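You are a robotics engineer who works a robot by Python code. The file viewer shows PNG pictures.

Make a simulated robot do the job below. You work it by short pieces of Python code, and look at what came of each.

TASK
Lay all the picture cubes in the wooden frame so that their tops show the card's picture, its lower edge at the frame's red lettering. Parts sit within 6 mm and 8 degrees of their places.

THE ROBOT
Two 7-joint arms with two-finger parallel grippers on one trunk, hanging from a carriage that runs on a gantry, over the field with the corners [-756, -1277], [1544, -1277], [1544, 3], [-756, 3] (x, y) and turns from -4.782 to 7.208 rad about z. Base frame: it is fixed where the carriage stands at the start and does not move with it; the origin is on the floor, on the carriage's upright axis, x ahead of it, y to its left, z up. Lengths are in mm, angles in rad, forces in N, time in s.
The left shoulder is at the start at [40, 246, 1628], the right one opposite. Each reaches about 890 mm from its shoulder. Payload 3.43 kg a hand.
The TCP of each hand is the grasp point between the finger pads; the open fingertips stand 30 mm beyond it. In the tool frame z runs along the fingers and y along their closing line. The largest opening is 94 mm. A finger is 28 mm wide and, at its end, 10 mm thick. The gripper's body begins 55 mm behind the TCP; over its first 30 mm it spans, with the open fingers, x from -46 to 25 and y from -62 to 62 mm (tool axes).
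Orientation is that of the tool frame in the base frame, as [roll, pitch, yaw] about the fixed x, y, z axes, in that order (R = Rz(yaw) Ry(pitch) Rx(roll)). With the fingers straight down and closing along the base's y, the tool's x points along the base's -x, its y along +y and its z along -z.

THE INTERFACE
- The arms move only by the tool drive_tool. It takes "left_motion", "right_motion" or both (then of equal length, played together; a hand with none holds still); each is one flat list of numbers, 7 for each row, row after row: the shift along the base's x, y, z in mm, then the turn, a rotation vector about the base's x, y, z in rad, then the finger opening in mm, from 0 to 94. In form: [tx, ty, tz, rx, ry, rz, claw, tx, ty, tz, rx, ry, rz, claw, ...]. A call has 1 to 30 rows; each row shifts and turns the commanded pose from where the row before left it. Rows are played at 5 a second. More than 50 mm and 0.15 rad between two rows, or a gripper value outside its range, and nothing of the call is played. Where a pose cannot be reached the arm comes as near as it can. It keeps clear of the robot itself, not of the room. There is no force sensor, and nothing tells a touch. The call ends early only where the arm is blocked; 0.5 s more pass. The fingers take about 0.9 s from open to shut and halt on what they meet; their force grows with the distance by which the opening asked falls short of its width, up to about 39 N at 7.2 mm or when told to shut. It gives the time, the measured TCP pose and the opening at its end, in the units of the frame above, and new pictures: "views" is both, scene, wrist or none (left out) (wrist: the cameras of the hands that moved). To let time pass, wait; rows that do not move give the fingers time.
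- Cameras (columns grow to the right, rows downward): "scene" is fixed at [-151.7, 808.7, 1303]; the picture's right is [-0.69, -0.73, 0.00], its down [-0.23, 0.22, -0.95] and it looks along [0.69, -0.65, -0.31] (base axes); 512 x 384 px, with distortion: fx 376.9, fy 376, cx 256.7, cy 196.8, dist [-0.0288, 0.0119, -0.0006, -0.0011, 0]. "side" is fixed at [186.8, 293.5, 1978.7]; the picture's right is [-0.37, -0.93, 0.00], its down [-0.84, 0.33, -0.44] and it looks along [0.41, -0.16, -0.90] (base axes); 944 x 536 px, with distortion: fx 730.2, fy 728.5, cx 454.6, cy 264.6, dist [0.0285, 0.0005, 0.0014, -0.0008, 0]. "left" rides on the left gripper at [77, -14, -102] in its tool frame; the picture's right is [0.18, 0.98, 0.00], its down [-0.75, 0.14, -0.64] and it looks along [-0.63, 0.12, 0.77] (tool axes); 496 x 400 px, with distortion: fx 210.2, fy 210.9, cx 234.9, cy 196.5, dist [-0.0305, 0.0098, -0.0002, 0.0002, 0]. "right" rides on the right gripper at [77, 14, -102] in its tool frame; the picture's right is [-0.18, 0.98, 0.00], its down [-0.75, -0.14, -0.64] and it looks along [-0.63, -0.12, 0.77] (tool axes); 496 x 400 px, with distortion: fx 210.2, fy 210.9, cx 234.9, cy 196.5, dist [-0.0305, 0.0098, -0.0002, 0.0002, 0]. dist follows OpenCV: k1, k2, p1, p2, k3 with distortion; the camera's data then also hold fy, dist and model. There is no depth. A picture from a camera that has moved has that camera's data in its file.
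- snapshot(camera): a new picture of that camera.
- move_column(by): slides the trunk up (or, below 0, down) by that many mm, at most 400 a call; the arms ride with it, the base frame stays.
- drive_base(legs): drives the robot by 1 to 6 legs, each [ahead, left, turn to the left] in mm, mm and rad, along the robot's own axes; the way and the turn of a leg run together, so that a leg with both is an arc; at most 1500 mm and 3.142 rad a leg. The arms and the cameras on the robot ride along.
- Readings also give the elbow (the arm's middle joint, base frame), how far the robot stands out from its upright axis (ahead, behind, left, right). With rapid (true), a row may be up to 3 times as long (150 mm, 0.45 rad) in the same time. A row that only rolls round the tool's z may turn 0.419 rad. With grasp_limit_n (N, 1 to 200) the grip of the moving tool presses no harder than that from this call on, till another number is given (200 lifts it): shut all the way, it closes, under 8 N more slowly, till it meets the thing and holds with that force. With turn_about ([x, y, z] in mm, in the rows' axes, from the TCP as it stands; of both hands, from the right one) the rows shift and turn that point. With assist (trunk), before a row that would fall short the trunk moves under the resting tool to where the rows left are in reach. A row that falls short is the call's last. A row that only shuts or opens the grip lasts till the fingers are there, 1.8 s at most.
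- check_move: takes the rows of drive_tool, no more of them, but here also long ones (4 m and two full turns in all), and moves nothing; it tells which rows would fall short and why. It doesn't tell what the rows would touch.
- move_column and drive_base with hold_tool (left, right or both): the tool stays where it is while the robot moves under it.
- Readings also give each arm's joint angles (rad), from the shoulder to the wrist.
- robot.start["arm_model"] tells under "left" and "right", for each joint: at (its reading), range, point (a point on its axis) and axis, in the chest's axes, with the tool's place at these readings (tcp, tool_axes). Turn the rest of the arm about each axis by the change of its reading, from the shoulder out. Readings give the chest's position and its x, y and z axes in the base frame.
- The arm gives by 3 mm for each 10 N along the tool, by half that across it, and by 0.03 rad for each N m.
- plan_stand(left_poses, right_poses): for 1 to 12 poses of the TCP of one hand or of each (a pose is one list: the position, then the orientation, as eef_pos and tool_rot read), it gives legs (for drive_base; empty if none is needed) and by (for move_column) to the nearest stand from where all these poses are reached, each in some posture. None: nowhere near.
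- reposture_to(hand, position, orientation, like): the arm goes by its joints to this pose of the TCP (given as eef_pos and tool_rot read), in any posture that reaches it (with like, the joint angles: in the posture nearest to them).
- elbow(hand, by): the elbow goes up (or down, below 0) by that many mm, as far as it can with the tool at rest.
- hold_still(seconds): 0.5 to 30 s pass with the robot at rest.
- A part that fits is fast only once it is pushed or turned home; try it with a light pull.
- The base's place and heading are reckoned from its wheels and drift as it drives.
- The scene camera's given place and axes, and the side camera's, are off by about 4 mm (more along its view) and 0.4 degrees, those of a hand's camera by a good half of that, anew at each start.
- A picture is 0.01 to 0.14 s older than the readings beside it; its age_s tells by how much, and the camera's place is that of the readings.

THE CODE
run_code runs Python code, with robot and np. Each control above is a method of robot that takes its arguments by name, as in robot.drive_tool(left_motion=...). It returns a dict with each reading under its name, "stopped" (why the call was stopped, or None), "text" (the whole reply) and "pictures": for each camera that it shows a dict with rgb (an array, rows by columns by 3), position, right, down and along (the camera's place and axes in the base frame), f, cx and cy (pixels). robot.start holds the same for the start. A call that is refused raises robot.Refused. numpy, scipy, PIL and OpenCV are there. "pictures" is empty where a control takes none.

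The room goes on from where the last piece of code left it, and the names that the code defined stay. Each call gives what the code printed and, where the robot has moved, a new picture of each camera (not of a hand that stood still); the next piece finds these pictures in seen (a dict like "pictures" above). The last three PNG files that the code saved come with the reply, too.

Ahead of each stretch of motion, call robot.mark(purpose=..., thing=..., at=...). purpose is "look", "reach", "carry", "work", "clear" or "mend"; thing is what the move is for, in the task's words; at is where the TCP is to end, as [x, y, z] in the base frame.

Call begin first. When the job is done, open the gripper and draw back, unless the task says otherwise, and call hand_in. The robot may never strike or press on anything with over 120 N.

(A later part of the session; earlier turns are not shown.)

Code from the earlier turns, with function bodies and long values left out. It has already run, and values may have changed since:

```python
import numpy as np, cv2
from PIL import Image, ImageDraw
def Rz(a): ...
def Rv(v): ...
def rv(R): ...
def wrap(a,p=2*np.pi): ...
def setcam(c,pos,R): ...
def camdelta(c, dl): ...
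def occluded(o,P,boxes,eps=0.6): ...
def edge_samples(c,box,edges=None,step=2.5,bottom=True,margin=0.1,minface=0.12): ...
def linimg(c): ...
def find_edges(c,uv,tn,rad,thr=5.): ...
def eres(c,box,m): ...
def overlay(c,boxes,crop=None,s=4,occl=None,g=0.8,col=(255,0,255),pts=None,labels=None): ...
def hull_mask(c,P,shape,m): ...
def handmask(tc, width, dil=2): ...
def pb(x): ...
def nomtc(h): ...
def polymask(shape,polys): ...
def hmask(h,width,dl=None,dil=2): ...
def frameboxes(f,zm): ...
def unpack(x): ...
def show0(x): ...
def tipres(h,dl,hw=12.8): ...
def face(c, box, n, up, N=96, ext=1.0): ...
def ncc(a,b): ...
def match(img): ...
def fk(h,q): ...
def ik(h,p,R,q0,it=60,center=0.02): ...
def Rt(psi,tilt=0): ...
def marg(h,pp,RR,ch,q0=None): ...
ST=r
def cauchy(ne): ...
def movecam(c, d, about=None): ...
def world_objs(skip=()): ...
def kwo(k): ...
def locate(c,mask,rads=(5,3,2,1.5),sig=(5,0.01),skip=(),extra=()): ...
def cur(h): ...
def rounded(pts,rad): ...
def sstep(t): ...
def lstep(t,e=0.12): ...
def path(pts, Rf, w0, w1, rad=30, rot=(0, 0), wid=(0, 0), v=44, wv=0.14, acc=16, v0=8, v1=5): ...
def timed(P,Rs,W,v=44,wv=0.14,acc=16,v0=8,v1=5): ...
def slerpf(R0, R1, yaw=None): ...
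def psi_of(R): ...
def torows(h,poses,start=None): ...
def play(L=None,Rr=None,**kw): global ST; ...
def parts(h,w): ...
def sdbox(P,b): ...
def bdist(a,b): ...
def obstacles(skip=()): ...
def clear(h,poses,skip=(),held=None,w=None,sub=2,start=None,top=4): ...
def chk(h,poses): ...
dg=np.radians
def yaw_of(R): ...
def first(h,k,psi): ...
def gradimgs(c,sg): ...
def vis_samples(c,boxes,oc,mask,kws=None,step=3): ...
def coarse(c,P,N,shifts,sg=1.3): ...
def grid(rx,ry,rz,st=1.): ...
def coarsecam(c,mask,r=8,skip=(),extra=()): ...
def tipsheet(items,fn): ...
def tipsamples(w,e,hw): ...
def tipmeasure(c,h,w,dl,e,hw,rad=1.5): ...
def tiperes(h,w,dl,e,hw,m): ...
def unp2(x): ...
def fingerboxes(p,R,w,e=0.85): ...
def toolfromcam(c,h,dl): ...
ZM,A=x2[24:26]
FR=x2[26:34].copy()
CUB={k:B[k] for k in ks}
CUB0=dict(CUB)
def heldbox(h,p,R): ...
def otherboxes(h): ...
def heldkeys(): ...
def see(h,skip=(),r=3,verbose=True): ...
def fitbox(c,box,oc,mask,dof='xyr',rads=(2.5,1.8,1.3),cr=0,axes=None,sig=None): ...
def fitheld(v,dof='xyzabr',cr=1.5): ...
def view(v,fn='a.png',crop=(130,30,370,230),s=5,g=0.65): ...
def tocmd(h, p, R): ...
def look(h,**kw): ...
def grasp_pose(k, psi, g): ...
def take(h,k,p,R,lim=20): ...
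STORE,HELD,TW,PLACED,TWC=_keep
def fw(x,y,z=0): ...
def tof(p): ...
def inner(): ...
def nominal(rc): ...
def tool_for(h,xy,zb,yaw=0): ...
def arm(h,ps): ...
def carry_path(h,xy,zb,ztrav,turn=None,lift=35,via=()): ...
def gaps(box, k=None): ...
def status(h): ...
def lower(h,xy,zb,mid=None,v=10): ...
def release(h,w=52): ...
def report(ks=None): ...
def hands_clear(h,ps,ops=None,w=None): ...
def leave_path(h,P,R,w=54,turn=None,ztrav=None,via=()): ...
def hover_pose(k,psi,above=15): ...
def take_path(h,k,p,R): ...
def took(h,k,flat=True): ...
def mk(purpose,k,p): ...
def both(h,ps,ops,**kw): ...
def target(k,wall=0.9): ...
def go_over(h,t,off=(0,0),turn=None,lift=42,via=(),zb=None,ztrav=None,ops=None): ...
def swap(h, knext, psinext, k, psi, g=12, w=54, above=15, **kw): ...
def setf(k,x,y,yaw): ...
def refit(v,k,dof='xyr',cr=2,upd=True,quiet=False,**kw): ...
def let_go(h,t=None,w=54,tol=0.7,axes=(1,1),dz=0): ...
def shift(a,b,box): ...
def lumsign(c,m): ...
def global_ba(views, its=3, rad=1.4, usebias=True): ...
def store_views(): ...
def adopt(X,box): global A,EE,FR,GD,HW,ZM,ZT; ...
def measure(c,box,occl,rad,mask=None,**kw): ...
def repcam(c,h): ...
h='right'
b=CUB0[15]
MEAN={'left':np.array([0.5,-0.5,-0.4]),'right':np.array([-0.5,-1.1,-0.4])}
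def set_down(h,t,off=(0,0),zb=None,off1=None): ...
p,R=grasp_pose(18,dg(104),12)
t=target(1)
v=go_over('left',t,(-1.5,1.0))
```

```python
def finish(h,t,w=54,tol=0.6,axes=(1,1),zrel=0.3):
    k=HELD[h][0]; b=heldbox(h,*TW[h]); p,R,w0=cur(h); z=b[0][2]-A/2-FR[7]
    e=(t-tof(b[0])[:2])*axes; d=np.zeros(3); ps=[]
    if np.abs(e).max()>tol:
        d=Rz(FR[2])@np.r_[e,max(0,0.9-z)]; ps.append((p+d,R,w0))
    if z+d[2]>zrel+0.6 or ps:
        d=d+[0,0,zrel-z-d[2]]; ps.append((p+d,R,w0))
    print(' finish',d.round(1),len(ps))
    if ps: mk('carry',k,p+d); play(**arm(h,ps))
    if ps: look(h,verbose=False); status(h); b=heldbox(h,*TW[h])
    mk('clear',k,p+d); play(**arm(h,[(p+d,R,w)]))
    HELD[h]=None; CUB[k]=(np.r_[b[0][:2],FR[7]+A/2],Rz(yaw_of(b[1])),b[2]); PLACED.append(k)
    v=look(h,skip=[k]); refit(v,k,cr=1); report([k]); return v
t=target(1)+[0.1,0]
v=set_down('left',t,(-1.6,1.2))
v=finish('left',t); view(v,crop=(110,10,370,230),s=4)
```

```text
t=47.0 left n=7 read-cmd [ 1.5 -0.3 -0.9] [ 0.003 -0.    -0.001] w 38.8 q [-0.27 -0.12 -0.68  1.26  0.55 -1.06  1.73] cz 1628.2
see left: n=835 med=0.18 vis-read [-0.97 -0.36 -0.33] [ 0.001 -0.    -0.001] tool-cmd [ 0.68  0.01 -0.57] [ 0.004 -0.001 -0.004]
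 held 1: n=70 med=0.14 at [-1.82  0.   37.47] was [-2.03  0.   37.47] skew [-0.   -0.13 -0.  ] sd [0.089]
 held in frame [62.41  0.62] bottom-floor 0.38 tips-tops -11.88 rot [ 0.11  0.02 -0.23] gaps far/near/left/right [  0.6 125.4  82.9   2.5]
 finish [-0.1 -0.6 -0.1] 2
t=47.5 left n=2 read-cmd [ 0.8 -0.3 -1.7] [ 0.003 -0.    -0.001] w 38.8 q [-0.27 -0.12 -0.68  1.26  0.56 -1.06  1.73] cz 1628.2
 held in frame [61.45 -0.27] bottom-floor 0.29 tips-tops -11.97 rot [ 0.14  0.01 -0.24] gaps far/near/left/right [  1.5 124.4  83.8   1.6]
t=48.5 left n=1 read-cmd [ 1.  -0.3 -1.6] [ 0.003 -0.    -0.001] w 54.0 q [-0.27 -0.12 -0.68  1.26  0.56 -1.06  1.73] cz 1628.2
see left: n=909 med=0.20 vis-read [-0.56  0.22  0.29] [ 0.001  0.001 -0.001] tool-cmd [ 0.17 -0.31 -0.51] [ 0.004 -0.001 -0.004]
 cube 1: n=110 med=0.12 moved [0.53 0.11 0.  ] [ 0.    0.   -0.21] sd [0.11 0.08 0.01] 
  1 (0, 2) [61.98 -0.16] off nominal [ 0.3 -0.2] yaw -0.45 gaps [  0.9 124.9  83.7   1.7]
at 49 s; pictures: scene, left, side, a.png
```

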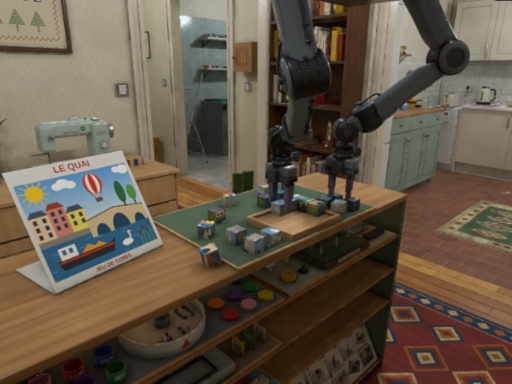

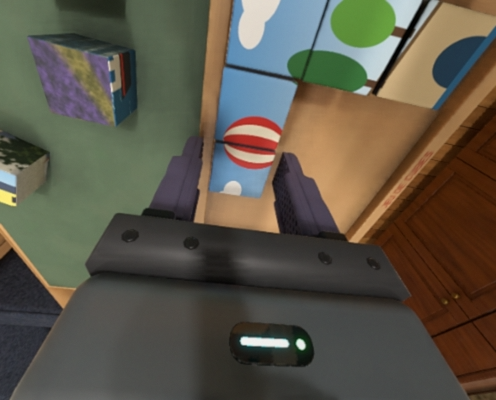

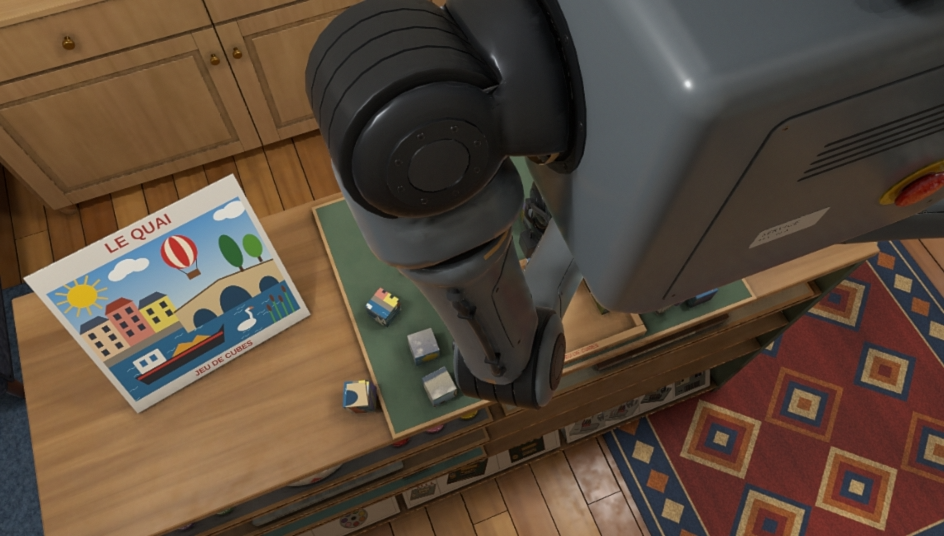

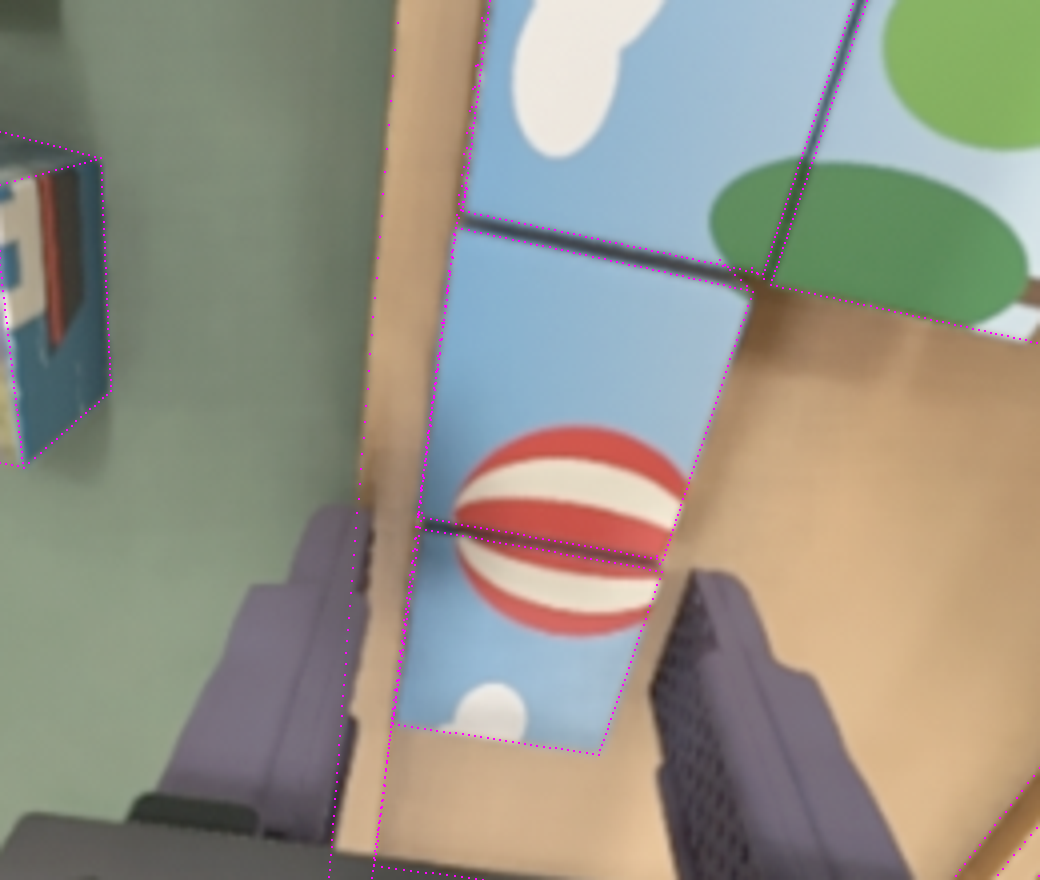

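```python
v=look('right'); refit(v,18); refit(v,16); refit(v,19); refit(v,17)
pl=leave_path('left',*hover_pose(13,0))
p,R=grasp_pose(18,dg(104),-2); pr=take_path('right',18,p,R)[:-2]
mk('reach',18,grasp_pose(18,dg(104),8)[0]); both('right',pr,pl)
v=look('right'); refit(v,18); refit(v,16)
p,R=grasp_pose(18,dg(104),8); print(R.T@(v['p']-p)); print(clear('right',[(p,R,46.7)],start=(p,R,46.7),top=3)); view(v,crop=(130,60,330,220),s=5)
```

```text
see right: n=741 med=0.25 vis-read [-0.42 -0.76  0.74] [-0.001  0.001  0.   ] tool-cmd [-0.41 -0.78  0.13] [-0.     0.001  0.005]
 cube 18: n=147 med=0.16 moved [-0.07 -0.01  0.  ] [ 0.    0.   -0.13] sd [0.09 0.1  0.01] 
 cube 16: n=145 med=0.22 moved [0.27 0.26 0.  ] [0.   0.   0.09] sd [0.13 0.09 0.01] 
 cube 19: n=155 med=0.26 moved [ 0.11 -0.11  0.  ] [0.   0.   0.12] sd [0.11 0.05 0.01] 
 cube 17: n=210 med=0.20 moved [-0.09  0.33  0.  ] [ 0.    0.   -0.12] sd [0.07 0.05 0.  ] 
 leave n 15 turn -88 clear [(6.8, ('tip', 1), 0), (8.8, ('tip', 20), 0), (9.0, ('fing', 1), 0), (10.7, ('fing', 20), 0)] every row is in reach
 take clear [(3.2, ('tip', 16), 1), (3.6, ('tip', 18), 1), (11.9, ('fing', 16), 1)]
 hands (20, 'wrist', 'cam', 2)
t=51.9 left n=15 read-cmd [-0.3 -0.6 -0.8] [-0.001 -0.007  0.001] w 54.0 q [-0.42  0.58 -0.9   1.72  0.02 -1.02  1.04] cz 1628.4
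t=51.9 right n=15 read-cmd [ 0.6 -2.4 -0.6] [ 0.003 -0.     0.004] w 46.7 q [-0.5   0.48 -0.73  1.66  0.02 -0.98 -0.99] cz 1628.4
see right: n=749 med=0.21 vis-read [-0.08  0.32  0.66] [-0.     0.     0.001] tool-cmd [-0.56 -1.02 -0.36] [0.002 0.001 0.008]
 cube 18: n=151 med=0.14 moved [-0.09  0.03  0.  ] [ 0.    0.   -0.05] sd [0.08 0.08 0.01] 
 cube 16: n=152 med=0.21 moved [-0.08 -0.06  0.  ] [-0.    0.   -0.29] sd [0.11 0.09 0.01] 
[ 0.249  0.122 -9.514]
[(2.0, ('fing', 16), 0), (3.1, ('tip', 16), 0), (3.6, ('tip', 18), 0)]
at 52 s; pictures: scene, right, left, side, a.png
```

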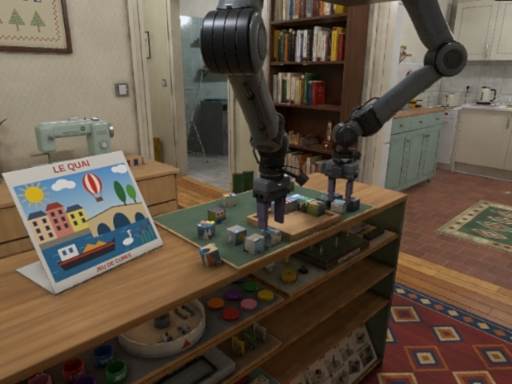

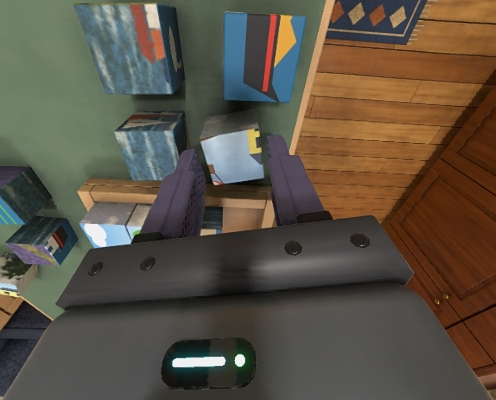

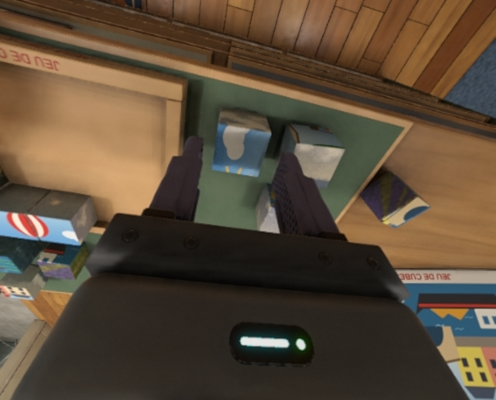

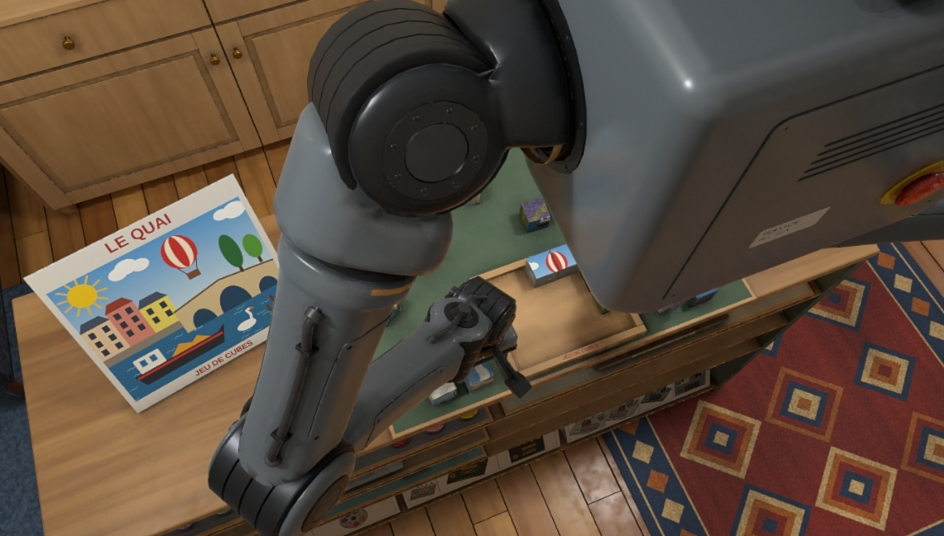

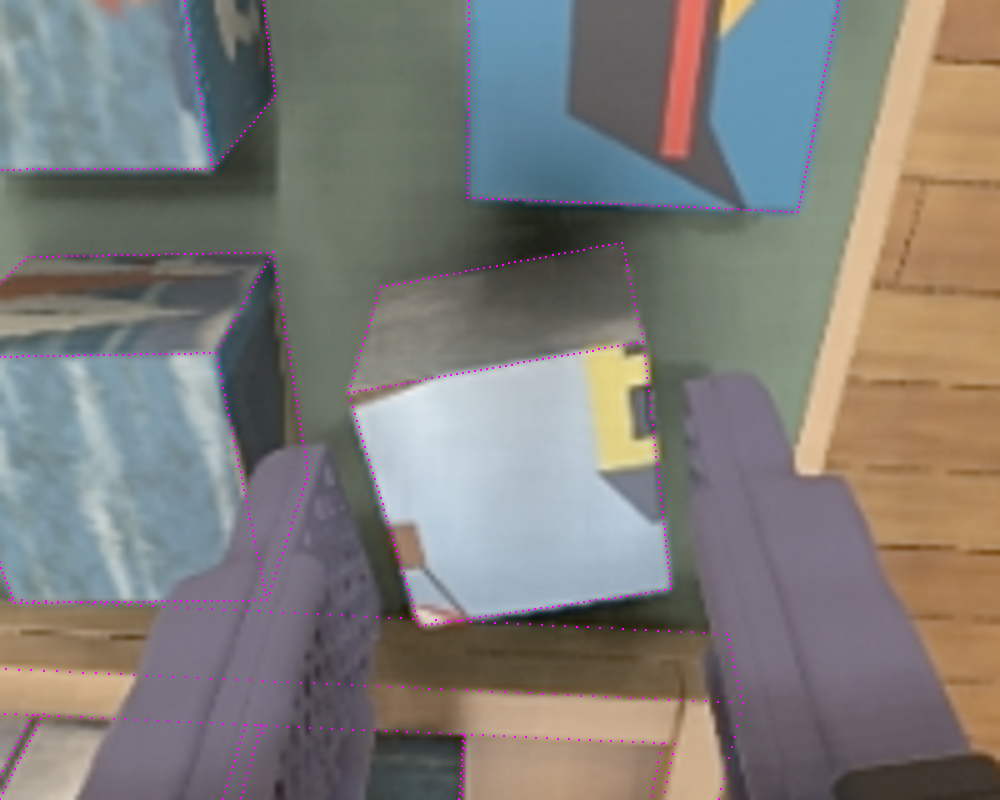

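```python
pr=take_path('right',18,p,R); play(Rr=pr,grasp_limit_n=20)
assert 37.5<ST['right_width']<41
took('right',18)
t=target(18)
v=go_over('right',t,(-1.5,0)); fitheld(v,'xzb',cr=0); refit(v,1,cr=0); status('right'); view(v,crop=(110,30,370,230),s=4.5)
```

```text
take clear [(2.4, ('tip', 16), 0), (2.4, ('fing', 16), 1), (2.9, ('tip', 18), 1)]
t=53.4 right n=4 read-cmd [ 0.4 -2.6  0.5] [ 0.005 -0.     0.003] w 39.1 q [-0.49  0.46 -0.73  1.62  0.03 -0.96 -0.99] cz 1628.4
see right: n=640 med=0.23 vis-read [ 0.33 -0.59  1.12] [-0.001  0.001  0.001] tool-cmd [-1.01 -1.24  0.21] [0.004 0.001 0.004]
 cube was at [-0.01 -0.46 42.28] skew [-0.04  0.13 -0.28]
 held 18: n=112 med=0.16 at [-0.   -0.   42.28] was [-0.01  0.   42.28] skew [0.   0.13 0.  ] sd [0.081]
 carry n 17 turn -103 clear [(5.3, ('held', 1), 16), (5.9, ('tip', 16), 0), (6.4, ('held', 20), 16), (10.6, ('fing', 16), 0)] every row is in reach
 hands (41, 'body', 'body', 16)
t=57.2 right n=17 read-cmd [ 0.3 -2.9  1.5] [-0.005 -0.003  0.   ] w 39.1 q [-0.43 -0.14 -0.72  1.49  0.9  -1.07 -0.19] cz 1628.3
see right: n=730 med=0.22 vis-read [ 0.35  0.38 -0.83] [-0.001  0.    -0.001] tool-cmd [ 0.58 -1.5   1.3 ] [-0.006 -0.003  0.001]
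 held 18: n=112 med=0.17 at [ 0.09 -0.   42.28] was [-0.   -0.   42.28] skew [0.   0.13 0.  ] sd [0.073]
 held in frame [20.67 -0.48] bottom-floor 45.53 tips-tops 37.91 rot [-0.31  0.07 -0.14] gaps far/near/left/right [ 1.7 83.7 84.  42.1]
 held 18: n=112 med=0.14 at [ 0.19 -0.   42.01] was [ 0.09 -0.   42.28] skew [ 0.   -0.05  0.  ] sd [0.189 0.371 0.004]
 cube 1: n=20 med=0.05 moved [-0.56  0.    0.  ] [0.   0.   0.07] sd [0.21 3.   0.02] WEAK
 held in frame [20.57 -0.48] bottom-floor 45.81 tips-tops 37.91 rot [-0.31 -0.11 -0.14] gaps far/near/left/right [ 1.7 83.6 84.  42.1]
at 57 s; pictures: scene, right, side, a.png
```

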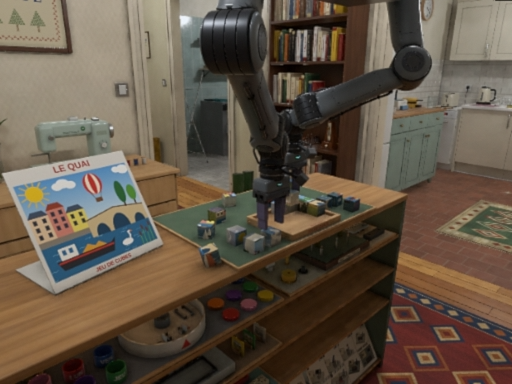

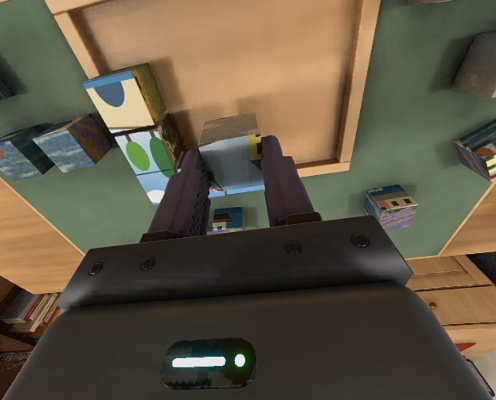

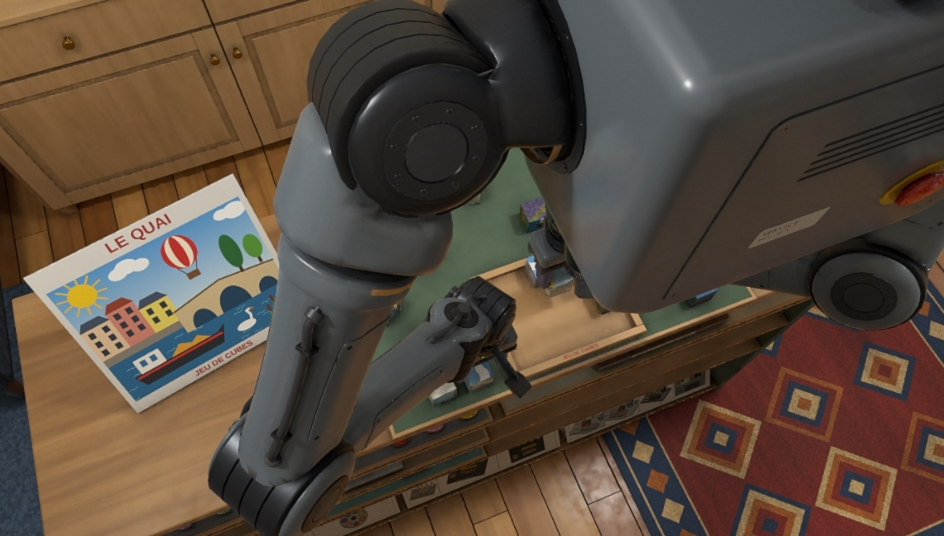

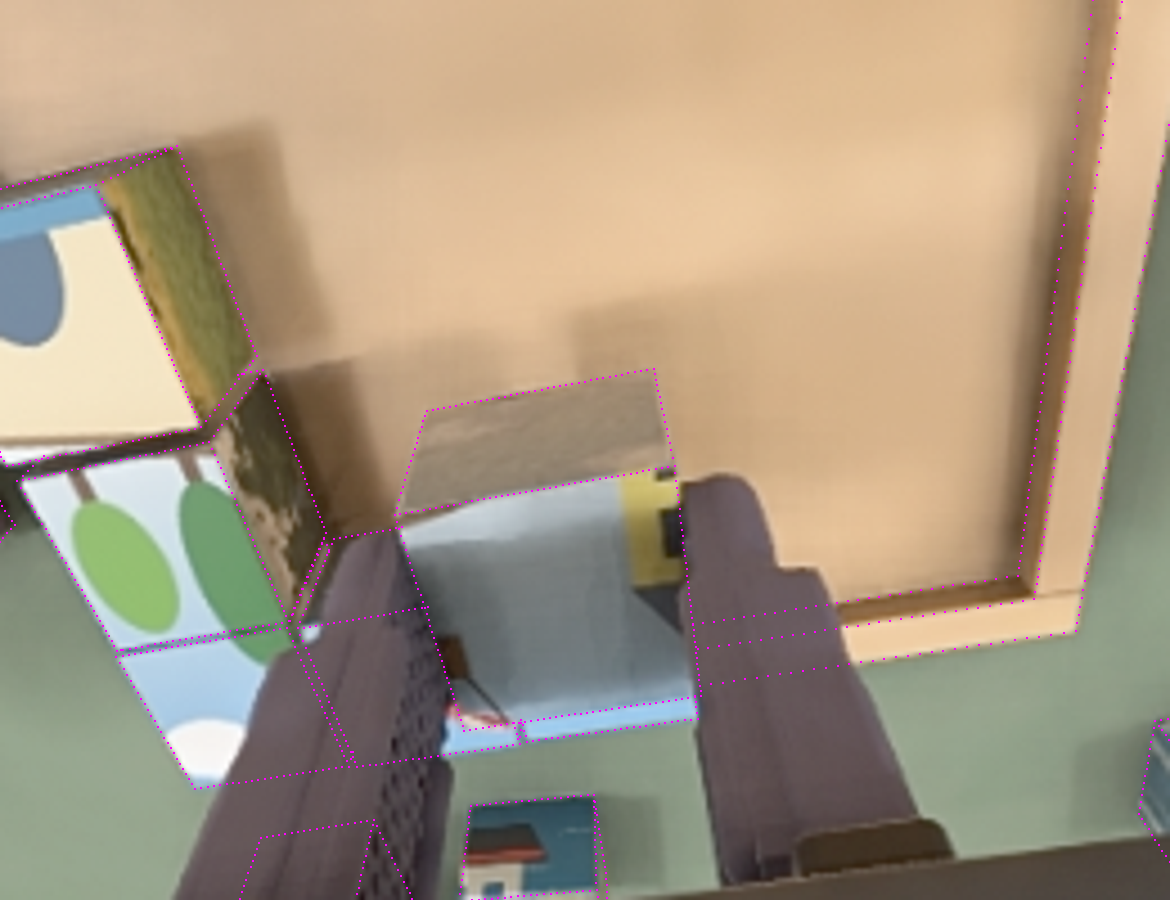

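```python
t=target(18)+[0.2,0.2]
v=set_down('right',t,(-1.0,0),off1=(-2.2,0))
v=finish('right',t,tol=1.0)
swap('right',19,91,13,0,g=10)
t=target(13)+[0,-0.2]
v=go_over('left',t,(-1.5,1.5)); refit(v,1,cr=0);refit(v,18,cr=0); status('left'); view(v,crop=(110,10,370,230),s=4)
```

```text
t=58.8 right n=6 read-cmd [ 1.1  0.4 -0.1] [-0.002 -0.005 -0.   ] w 39.1 q [-0.39 -0.14 -0.67  1.34  0.65 -1.    0.03] cz 1628.7
see right: n=656 med=0.23 vis-read [-0.4  -0.51 -0.22] [-0.001  0.001 -0.001] tool-cmd [ 0.75 -0.78 -0.46] [-0.001 -0.003  0.   ]
 held 18: n=113 med=0.13 at [ 0.28 -0.   42.01] was [ 0.19 -0.   42.01] skew [-0.   -0.05  0.  ] sd [0.067]
 held in frame [21.29  1.02] bottom-floor 0.39 tips-tops -7.49 rot [ 0.28 -0.02 -0.05] gaps far/near/left/right [ 1.1 84.3 82.5 43.6]
 finish [0. 0. 0.] 0
t=59.3 right n=1 read-cmd [ 1.1  0.4 -0.1] [-0.002 -0.005 -0.   ] w 54.0 q [-0.39 -0.14 -0.67  1.34  0.65 -1.    0.03] cz 1628.7
see right: n=672 med=0.23 vis-read [-0.36 -0.53 -0.15] [-0.001  0.001 -0.001] tool-cmd [ 0.8  -0.79 -0.38] [-0.001 -0.003  0.   ]
 cube 18: n=164 med=0.14 moved [-0.29  0.12  0.  ] [ 0.    0.   -0.14] sd [0.06 0.08 0.01] 
  18 (1, 2) [21.    1.14] off nominal [0.4 1.1] yaw -0.19 gaps [ 1.3 84.  82.5 43.8]
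 cube 13: n=139 med=0.19 moved [-0.1  -0.11  0.  ] [0.   0.   0.34] sd [0.11 0.13 0.01] 
 leave n 15 turn 91 clear [(7.0, ('tip', 18), 0), (8.0, ('tip', 20), 0), (9.5, ('tip', 1), 0), (12.6, ('fing', 18), 0)] every row is in reach
 take clear [(1.0, ('fing', 12), 2), (2.7, ('tip', 12), 1), (6.9, ('tip', 13), 1)]
 hands (42, 'body', 'body', 0)
t=62.8 left n=15 read-cmd [ 1.2 -0.7 -0.4] [-0.002 -0.006 -0.   ] w 39.1 q [-0.4   0.54 -0.9   1.62  0.02 -0.96  1.03] cz 1628.7
t=62.8 right n=15 read-cmd [-1.1 -2.5 -0.2] [ 0.001 -0.     0.003] w 54.0 q [-0.58  0.61 -0.62  1.74 -0.11 -0.92 -0.67] cz 1628.7
see left: n=503 med=0.20 vis-read [-0.94 -0.84  0.03] [-0.002 -0.    -0.   ] tool-cmd [ 0.29 -0.72 -0.31] [-0.003 -0.005  0.001]
 cube was at [ 0.32  0.51 40.32] skew [-0.13  0.   -0.04]
 held 13: n=103 med=0.20 at [ 0.33 -0.   40.32] was [ 0.32  0.   40.32] skew [-0.  0. -0.] sd [0.09]
 carry n 15 turn 88 clear [(6.1, ('held', 18), 14), (6.6, ('held', 1), 14), (9.7, ('tip', 12), 0), (11.2, ('fing', 12), 0)] every row is in reach
 hands (99,)
t=66.2 left n=15 read-cmd [1.6 0.7 0.1] [0.003 0.004 0.002] w 39.1 q [-0.34  0.04 -0.72  1.56  0.58 -1.23  1.71] cz 1628.1
see left: n=670 med=0.18 vis-read [-1.45  1.2  -1.05] [ 0.001  0.001 -0.001] tool-cmd [1.37 0.99 0.31] [0.003 0.004 0.002]
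 held 13: n=106 med=0.16 at [ 0.48  0.   40.32] was [ 0.33 -0.   40.32] skew [ 0.  0. -0.] sd [0.094]
 held in frame [61.47 44.17] bottom-floor 45.06 tips-tops 35.41 rot [-0.12  0.4   0.02] gaps far/near/left/right [  1.5 124.4  39.4   4.7]
 cube 1: n=89 med=0.15 moved [-0.05  0.01  0.  ] [0.   0.   0.49] sd [0.09 0.11 0.01] 
 cube 18: n=115 med=0.19 moved [-0.13 -0.11  0.  ] [0.   0.   0.15] sd [0.13 0.07 0.01] 
 held in frame [61.47 44.17] bottom-floor 45.06 tips-tops 35.41 rot [-0.12  0.4   0.02] gaps far/near/left/right [  1.5 124.4  39.4   4.8]
at 66 s; pictures: scene, right, left, side, a.png
```

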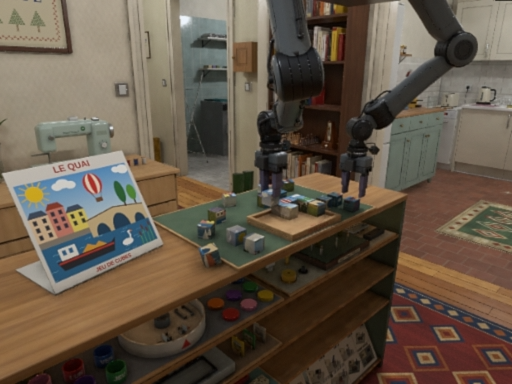

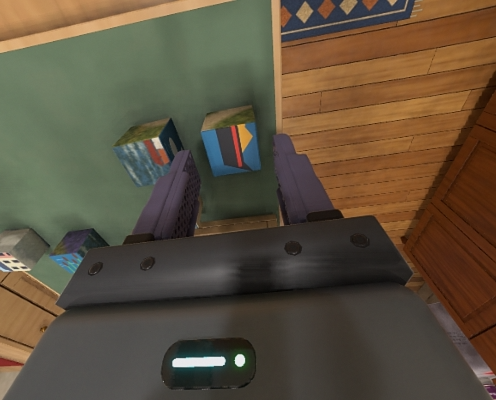

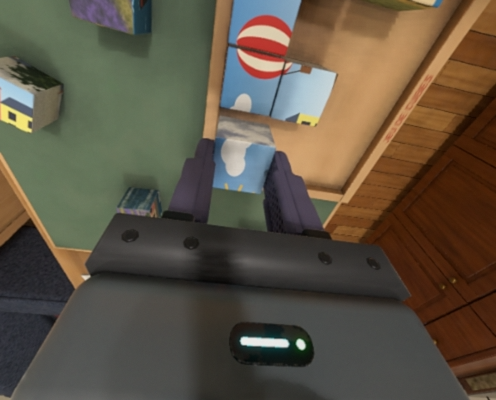

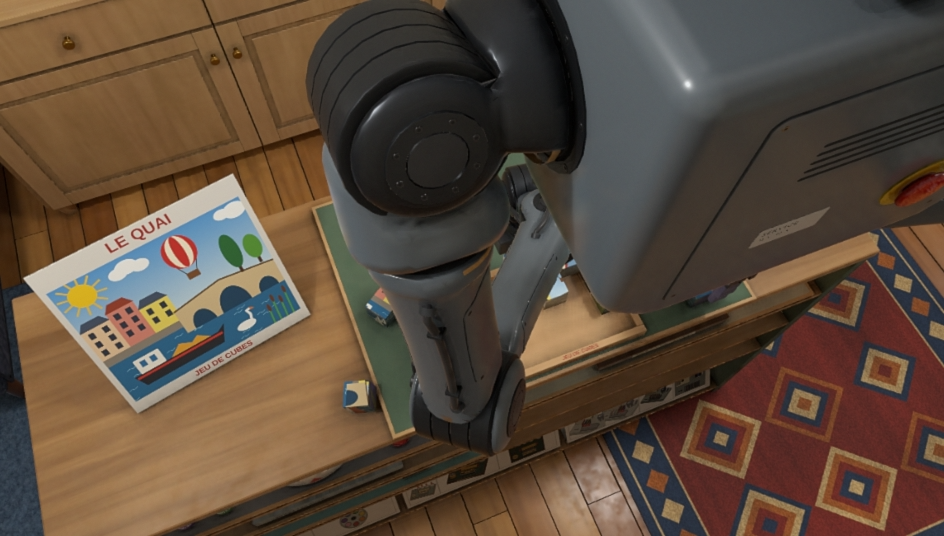

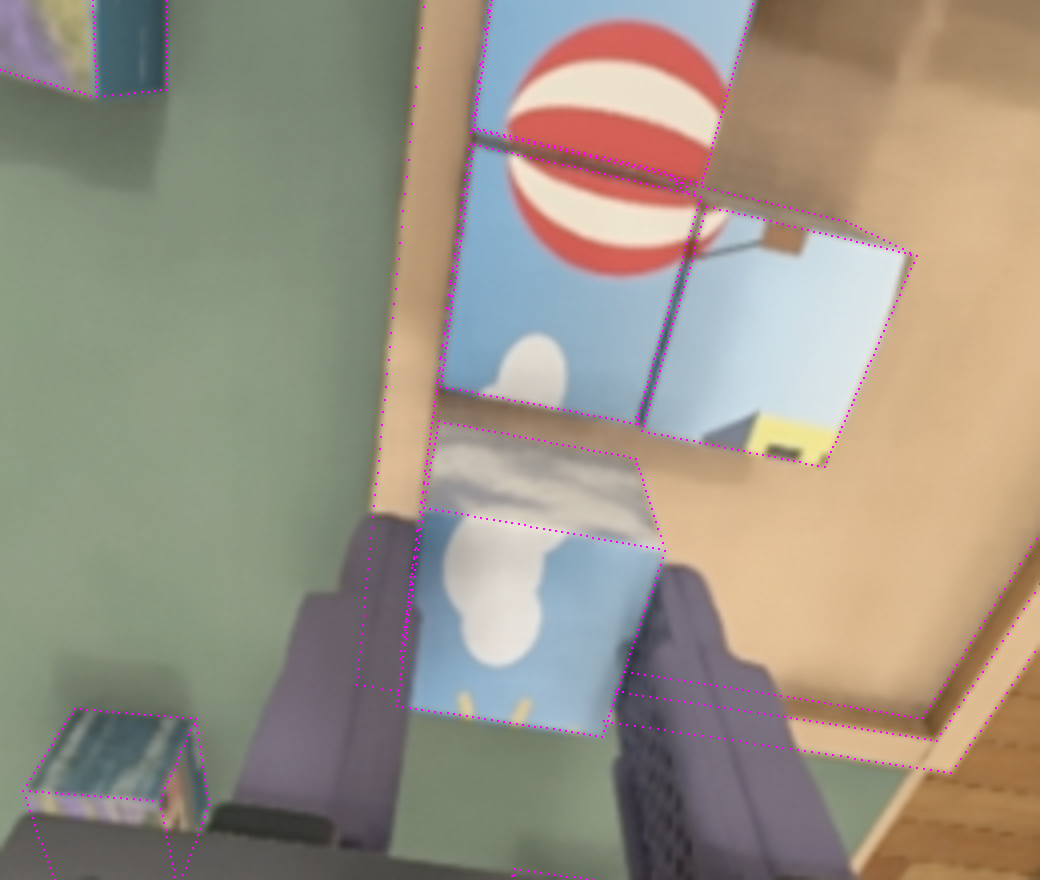

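```python
t=target(13)+[0,-0.6]
v=set_down('left',t,(-1.6,1.6))
v=finish('left',t,tol=1.0)
lib8=r'''
def tilt_pose(k,a,back=0,d=28):
    # grip from the picture's side, tilted by a; back: mm short of it along the fingers
    n=CUB[k][1][:,2]; psi=np.arctan2(-n[1],-n[0]); R=Rt(psi,dg(a))
    return CUB[k][0]-(d+back)*R[:,2],R
def leave_tilt(h,k,a,back=38,w=54,turn=None,via=()):
    P,R=tilt_pose(k,a,back); pc,Rc=tocmd(h,P,R); p0,R0,w0=cur(h); zt=FR[7]+A+30+28
    if turn is None: turn=psi_of(Rc)-psi_of(R0)
    lift=max(FR[7]+A+30+4-p0[2],3); pre=pc-R[:,2]*25
    pre[2]=max(pre[2],zt-12)
    pts=[p0,np.r_[p0[:2],zt]]+[np.r_[q,zt] for q in via]+[pre,pc]
    ps=path(pts,slerpf(R0,Rc,turn),w0,w,rad=[(max(zt-p0[2]-lift,5),50)]+[(60,60)]*len(via)+[(50,25)],rot=(lift,8),wid=(lift,10))
    print(' leave n',len(ps),'turn',round(np.degrees(turn)),'clear',clear(h,ps,skip=heldkeys(),top=6),chk(h,ps)['text'])
    return ps
'''
open('lib8.py','w').write(lib8); exec(lib8)
for a in(40,45):
    p,R=tilt_pose(11,a); print(a,p,clear('left',[(p,R,54)],start=(p-R[:,2]*38,R,54),sub=6,top=5))
pl=leave_tilt('left',11,45)
```

```text
t=68.1 left n=7 read-cmd [ 1.9 -1.8  0. ] [-0.    -0.003  0.004] w 39.5 q [-0.32 -0.04 -0.63  1.38  0.49 -1.08  1.73] cz 1628.1
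see left: n=660 med=0.18 vis-read [-1.32 -0.06 -1.05] [ 0.    -0.     0.001] tool-cmd [ 1.06 -0.39 -0.24] [ 0.    -0.003  0.002]
 held 13: n=59 med=0.31 at [-0.8  -0.   40.32] was [ 0.48  0.   40.32] skew [-0.  0. -0.] sd [0.146]
 held in frame [62.38 40.93] bottom-floor 1.11 tips-tops -8.56 rot [-0.15 -0.42 -0.  ] gaps far/near/left/right [  0.5 125.3  42.7   1.6]
 finish [ 0.   0.  -0.8] 1
t=68.4 left n=1 read-cmd [ 1.9 -1.7  0.6] [-0.001 -0.004  0.001] w 39.5 q [-0.32 -0.04 -0.63  1.38  0.49 -1.08  1.73] cz 1628.1
 held in frame [62.4  40.95] bottom-floor 0.96 tips-tops -8.68 rot [-0.14 -0.39 -0.04] gaps far/near/left/right [  0.5 125.3  42.7   1.6]
t=69.2 left n=1 read-cmd [ 2.  -1.8  0.7] [-0.001 -0.004  0.001] w 54.4 q [-0.32 -0.04 -0.63  1.38  0.49 -1.08  1.73] cz 1628.1
see left: n=718 med=0.18 vis-read [-1.25 -0.02 -1.04] [ 0.    -0.001  0.001] tool-cmd [ 1.24 -0.45  0.48] [ 0.    -0.003  0.001]
 cube 13: n=119 med=0.22 moved [-0.71 -3.32  0.  ] [ 0.    0.   -0.14] sd [0.11 0.1  0.01] 
  13 (0, 1) [61.7  37.63] off nominal [-0.  -3.5] yaw -0.17 gaps [ 1.3  1.3 46.  -1.7]
40 [550.894 199.282 899.34 ] [(7.3, ('tip', 11), 0), (7.3, ('fing', 11), 0), (9.2, ('tip', 'mat'), 0), (12.6, ('fing', 12), 0), (14.0, ('tip', 12), 0)]
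45 [549.094 199.339 897.69 ] [(7.3, ('tip', 11), 0), (7.3, ('fing', 11), 0), (8.4, ('tip', 'mat'), 0), (9.8, ('fing', 12), 0), (12.5, ('tip', 12), 0)]
 leave n 16 turn -92 clear [(6.0, ('tip', 18), 0), (6.6, ('tip', 13), 0), (8.7, ('tip', 12), 15), (8.7, ('fing', 12), 15), (9.5, ('tip', 1), 0), (10.8, ('fing', 18), 0)] every row is in reach
at 69 s; pictures: scene, left, side
```

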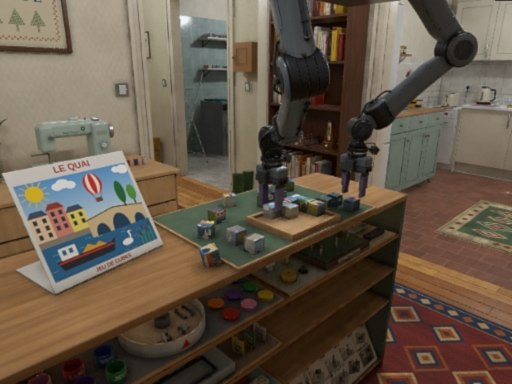

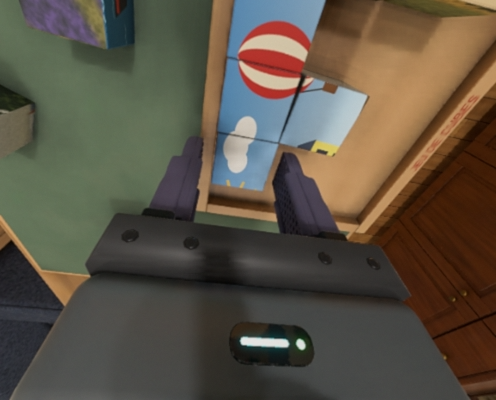

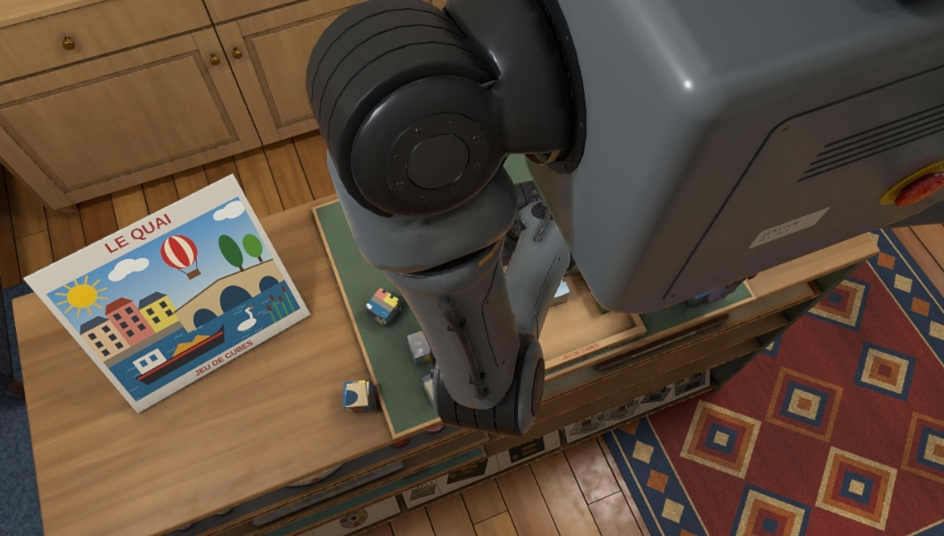

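```python
ims=[]
for s_ in STORE[-4:]:
    print(s_['t'],s_['w'],tof(s_['p']),s_['held'] and s_['held'][1])
    ims.append(np.array(overlay(s_['c'],[],(190,10,380,225),3.7,g=0.7)))
Image.fromarray(np.vstack([np.hstack(ims[:2]),np.hstack(ims[2:])])).save('a.png')
view(STORE[-1],'b.png',crop=(190,0,400,225),s=5.5)
```

```text
66.2 39.1 [ 61.751  44.732 973.492] [ 0.476  0.    40.324]
68.1 39.5 [ 62.085  40.243 929.543] [-0.797 -0.    40.324]
68.4 39.5 [ 62.124  40.253 929.401] [-0.797 -0.    40.324]
69.2 54.4 [ 62.257  40.185 929.459] None
at 69 s; pictures: a.png, b.png
```

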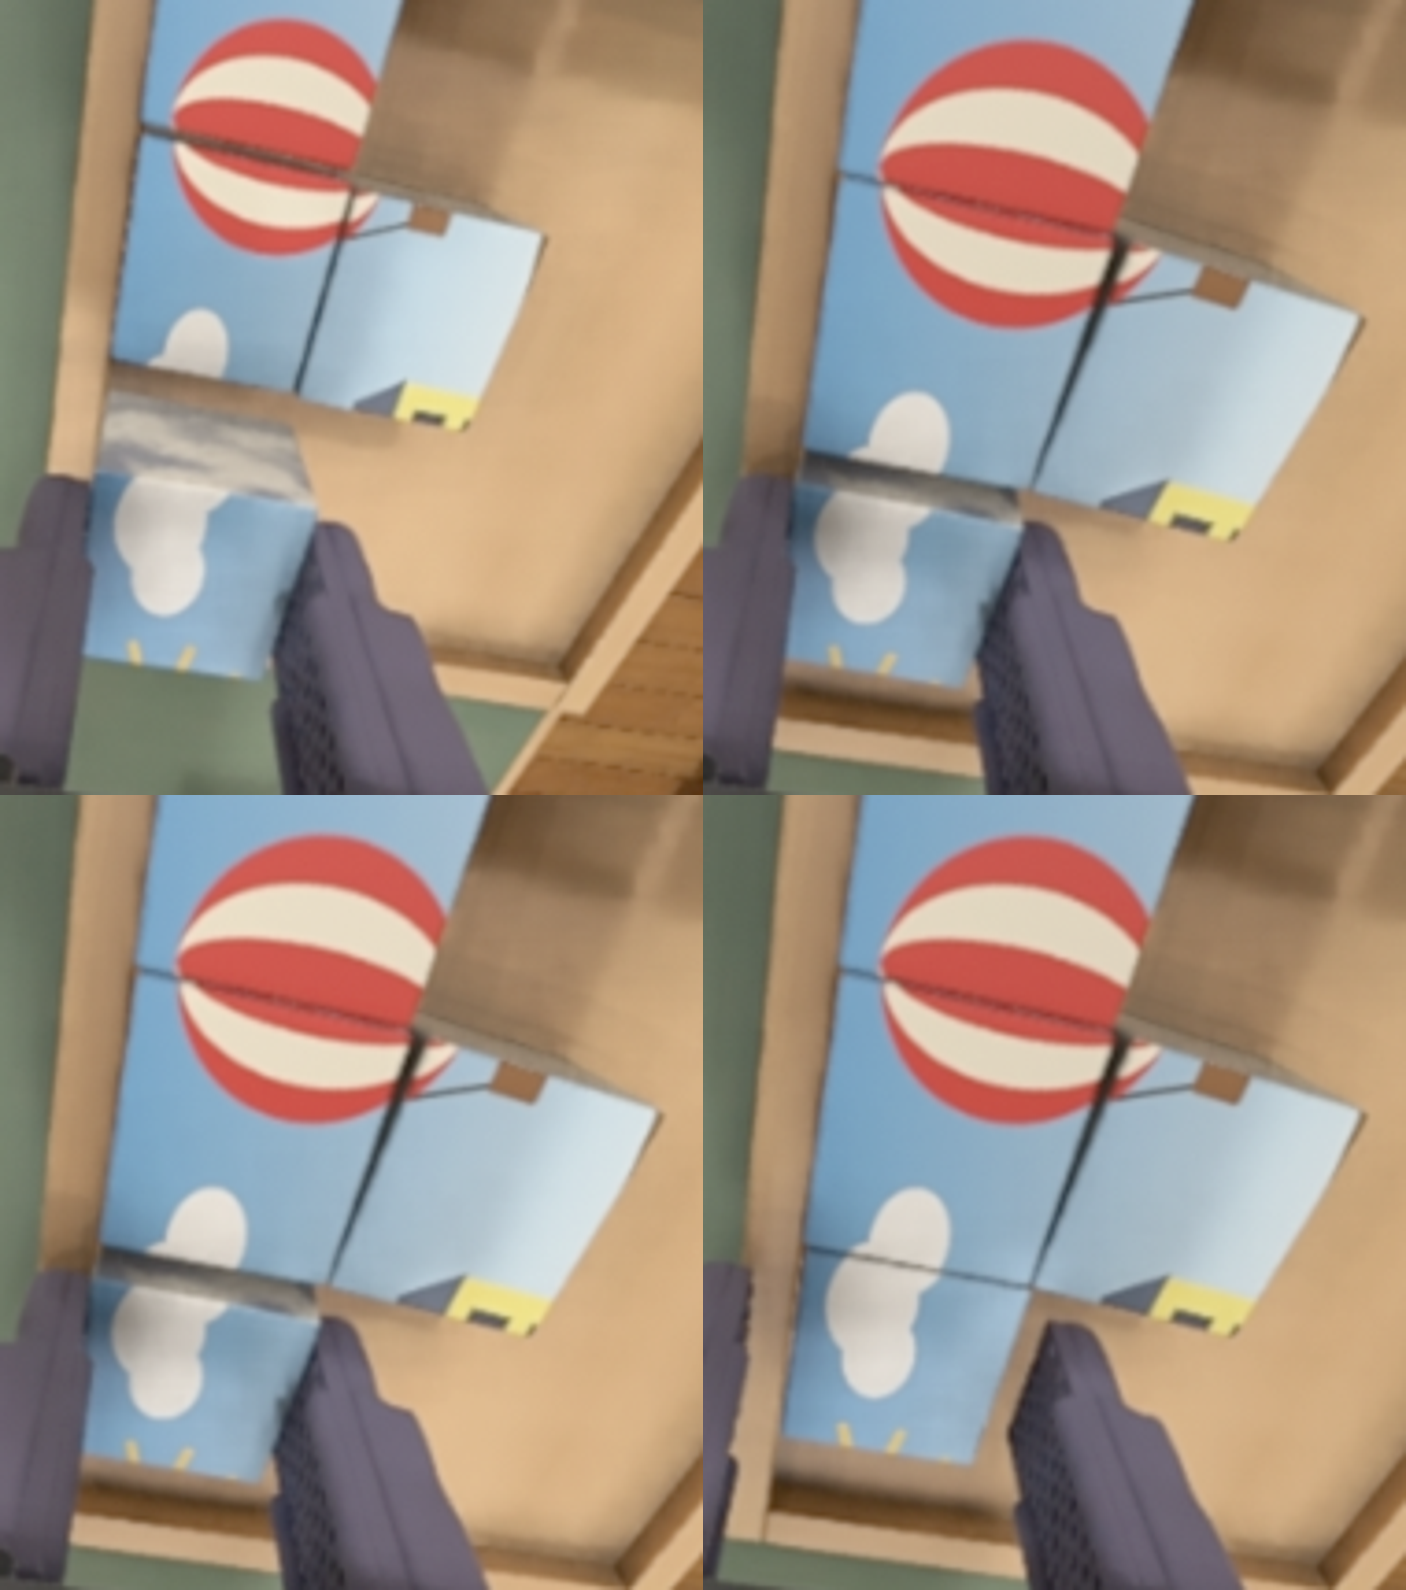

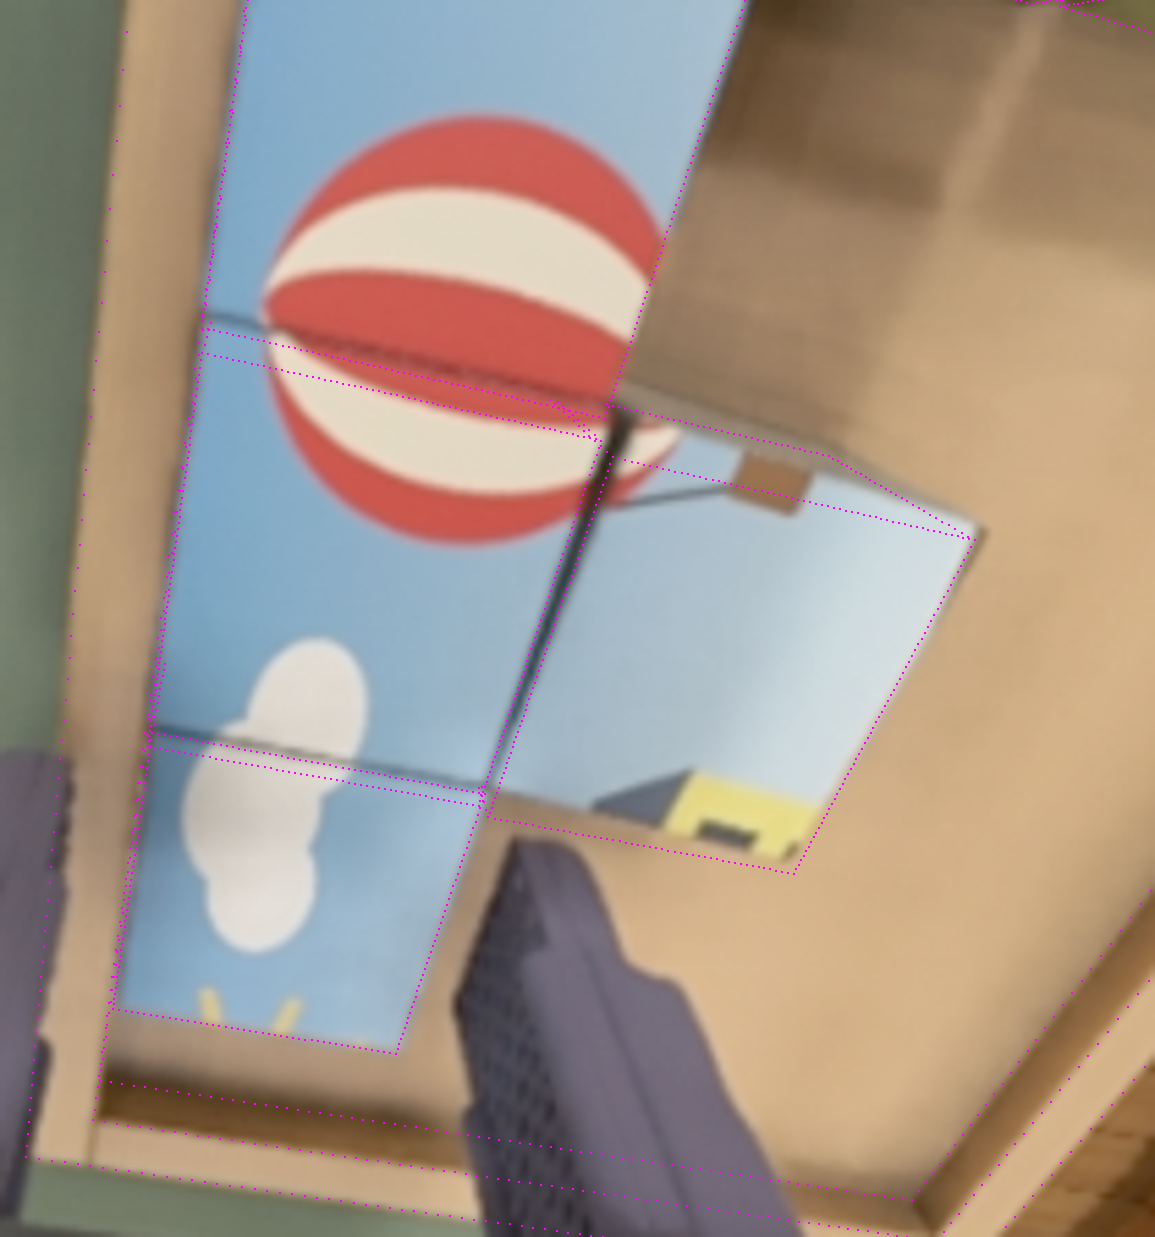

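```python
for s_ in STORE[-3:]: s_['bad']=True
del STORE[-3:-1]
v=STORE[-1]
setf(13,61.8,37.6,0); setf(1,62,-2.2,0); setf(20,62.2,-42.3,0); setf(18,20.3,-1.2,3)
for it in range(2):
    v=look('left',skip=[13,1,20,18],verbose=False); STORE.pop()
    for k in(18,13,1,20): refit(v,k,cr=0,rads=(2.5,1.8,1.2) if k==18 else (1.5,1.2))
report(); view(v,'a.png',crop=(190,0,400,225),s=5)
```

```text
cube 18: n=142 med=0.18 moved [ 0.65 -0.3   0.  ] [ 0.    0.   -6.72] sd [0.09 0.05 0.  ] 
 cube 13: n=122 med=0.24 moved [0.08 0.   0.  ] [ 0.   0.  -0.1] sd [0.1  0.09 0.01] 
 cube 1: n=147 med=0.20 moved [ 0.18 -0.33  0.  ] [ 0.    0.   -0.22] sd [0.06 0.06 0.01] 
 cube 20: n=117 med=0.10 moved [0.25 0.32 0.  ] [ 0.    0.   -0.25] sd [0.04 0.06 0.  ] 
 cube 18: n=142 med=0.18 moved [0.   0.01 0.  ] [ 0.    0.   -0.04] sd [0.08 0.05 0.  ] 
 cube 13: n=115 med=0.24 moved [ 0.01 -0.    0.  ] [ 0.    0.   -0.27] sd [0.1  0.1  0.01] 
 cube 1: n=147 med=0.21 moved [ 0.   -0.04  0.  ] [0.   0.   0.04] sd [0.06 0.07 0.01] 
 cube 20: n=117 med=0.11 moved [0.01 0.01 0.  ] [0.   0.   0.02] sd [0.05 0.06 0.  ] 
  10 (0, 4) [ 61.76 -83.01] off nominal [ 0.  -0.7] yaw 0.27 gaps [1.2 1.2 1.4 0.6]
  20 (0, 3) [ 62.46 -41.97] off nominal [ 0.7 -0.8] yaw -0.23 gaps [ 0.5  0.7 -0.2  1.4]
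  2 (1, 4) [ 20.88 -82.24] off nominal [0.3 0.1] yaw 0.30 gaps [ 1.2  2.9 40.   1.3]
  15 (2, 4) [-21.58 -82.65] off nominal [-1.  -0.3] yaw -0.09 gaps [  2.9  41.5 166.3   1. ]
  1 (0, 2) [62.18 -2.57] off nominal [ 0.5 -2.6] yaw -0.18 gaps [ 0.8  0.5  0.5 -0.2]
  18 (1, 2) [20.95 -1.49] off nominal [ 0.4 -1.5] yaw -3.75 gaps [ 0.1 82.8 83.9 40. ]
  13 (0, 1) [61.89 37.6 ] off nominal [ 0.2 -3.6] yaw -0.37 gaps [ 1.1  0.1 45.9  0.5]
at 69 s; pictures: a.png
```

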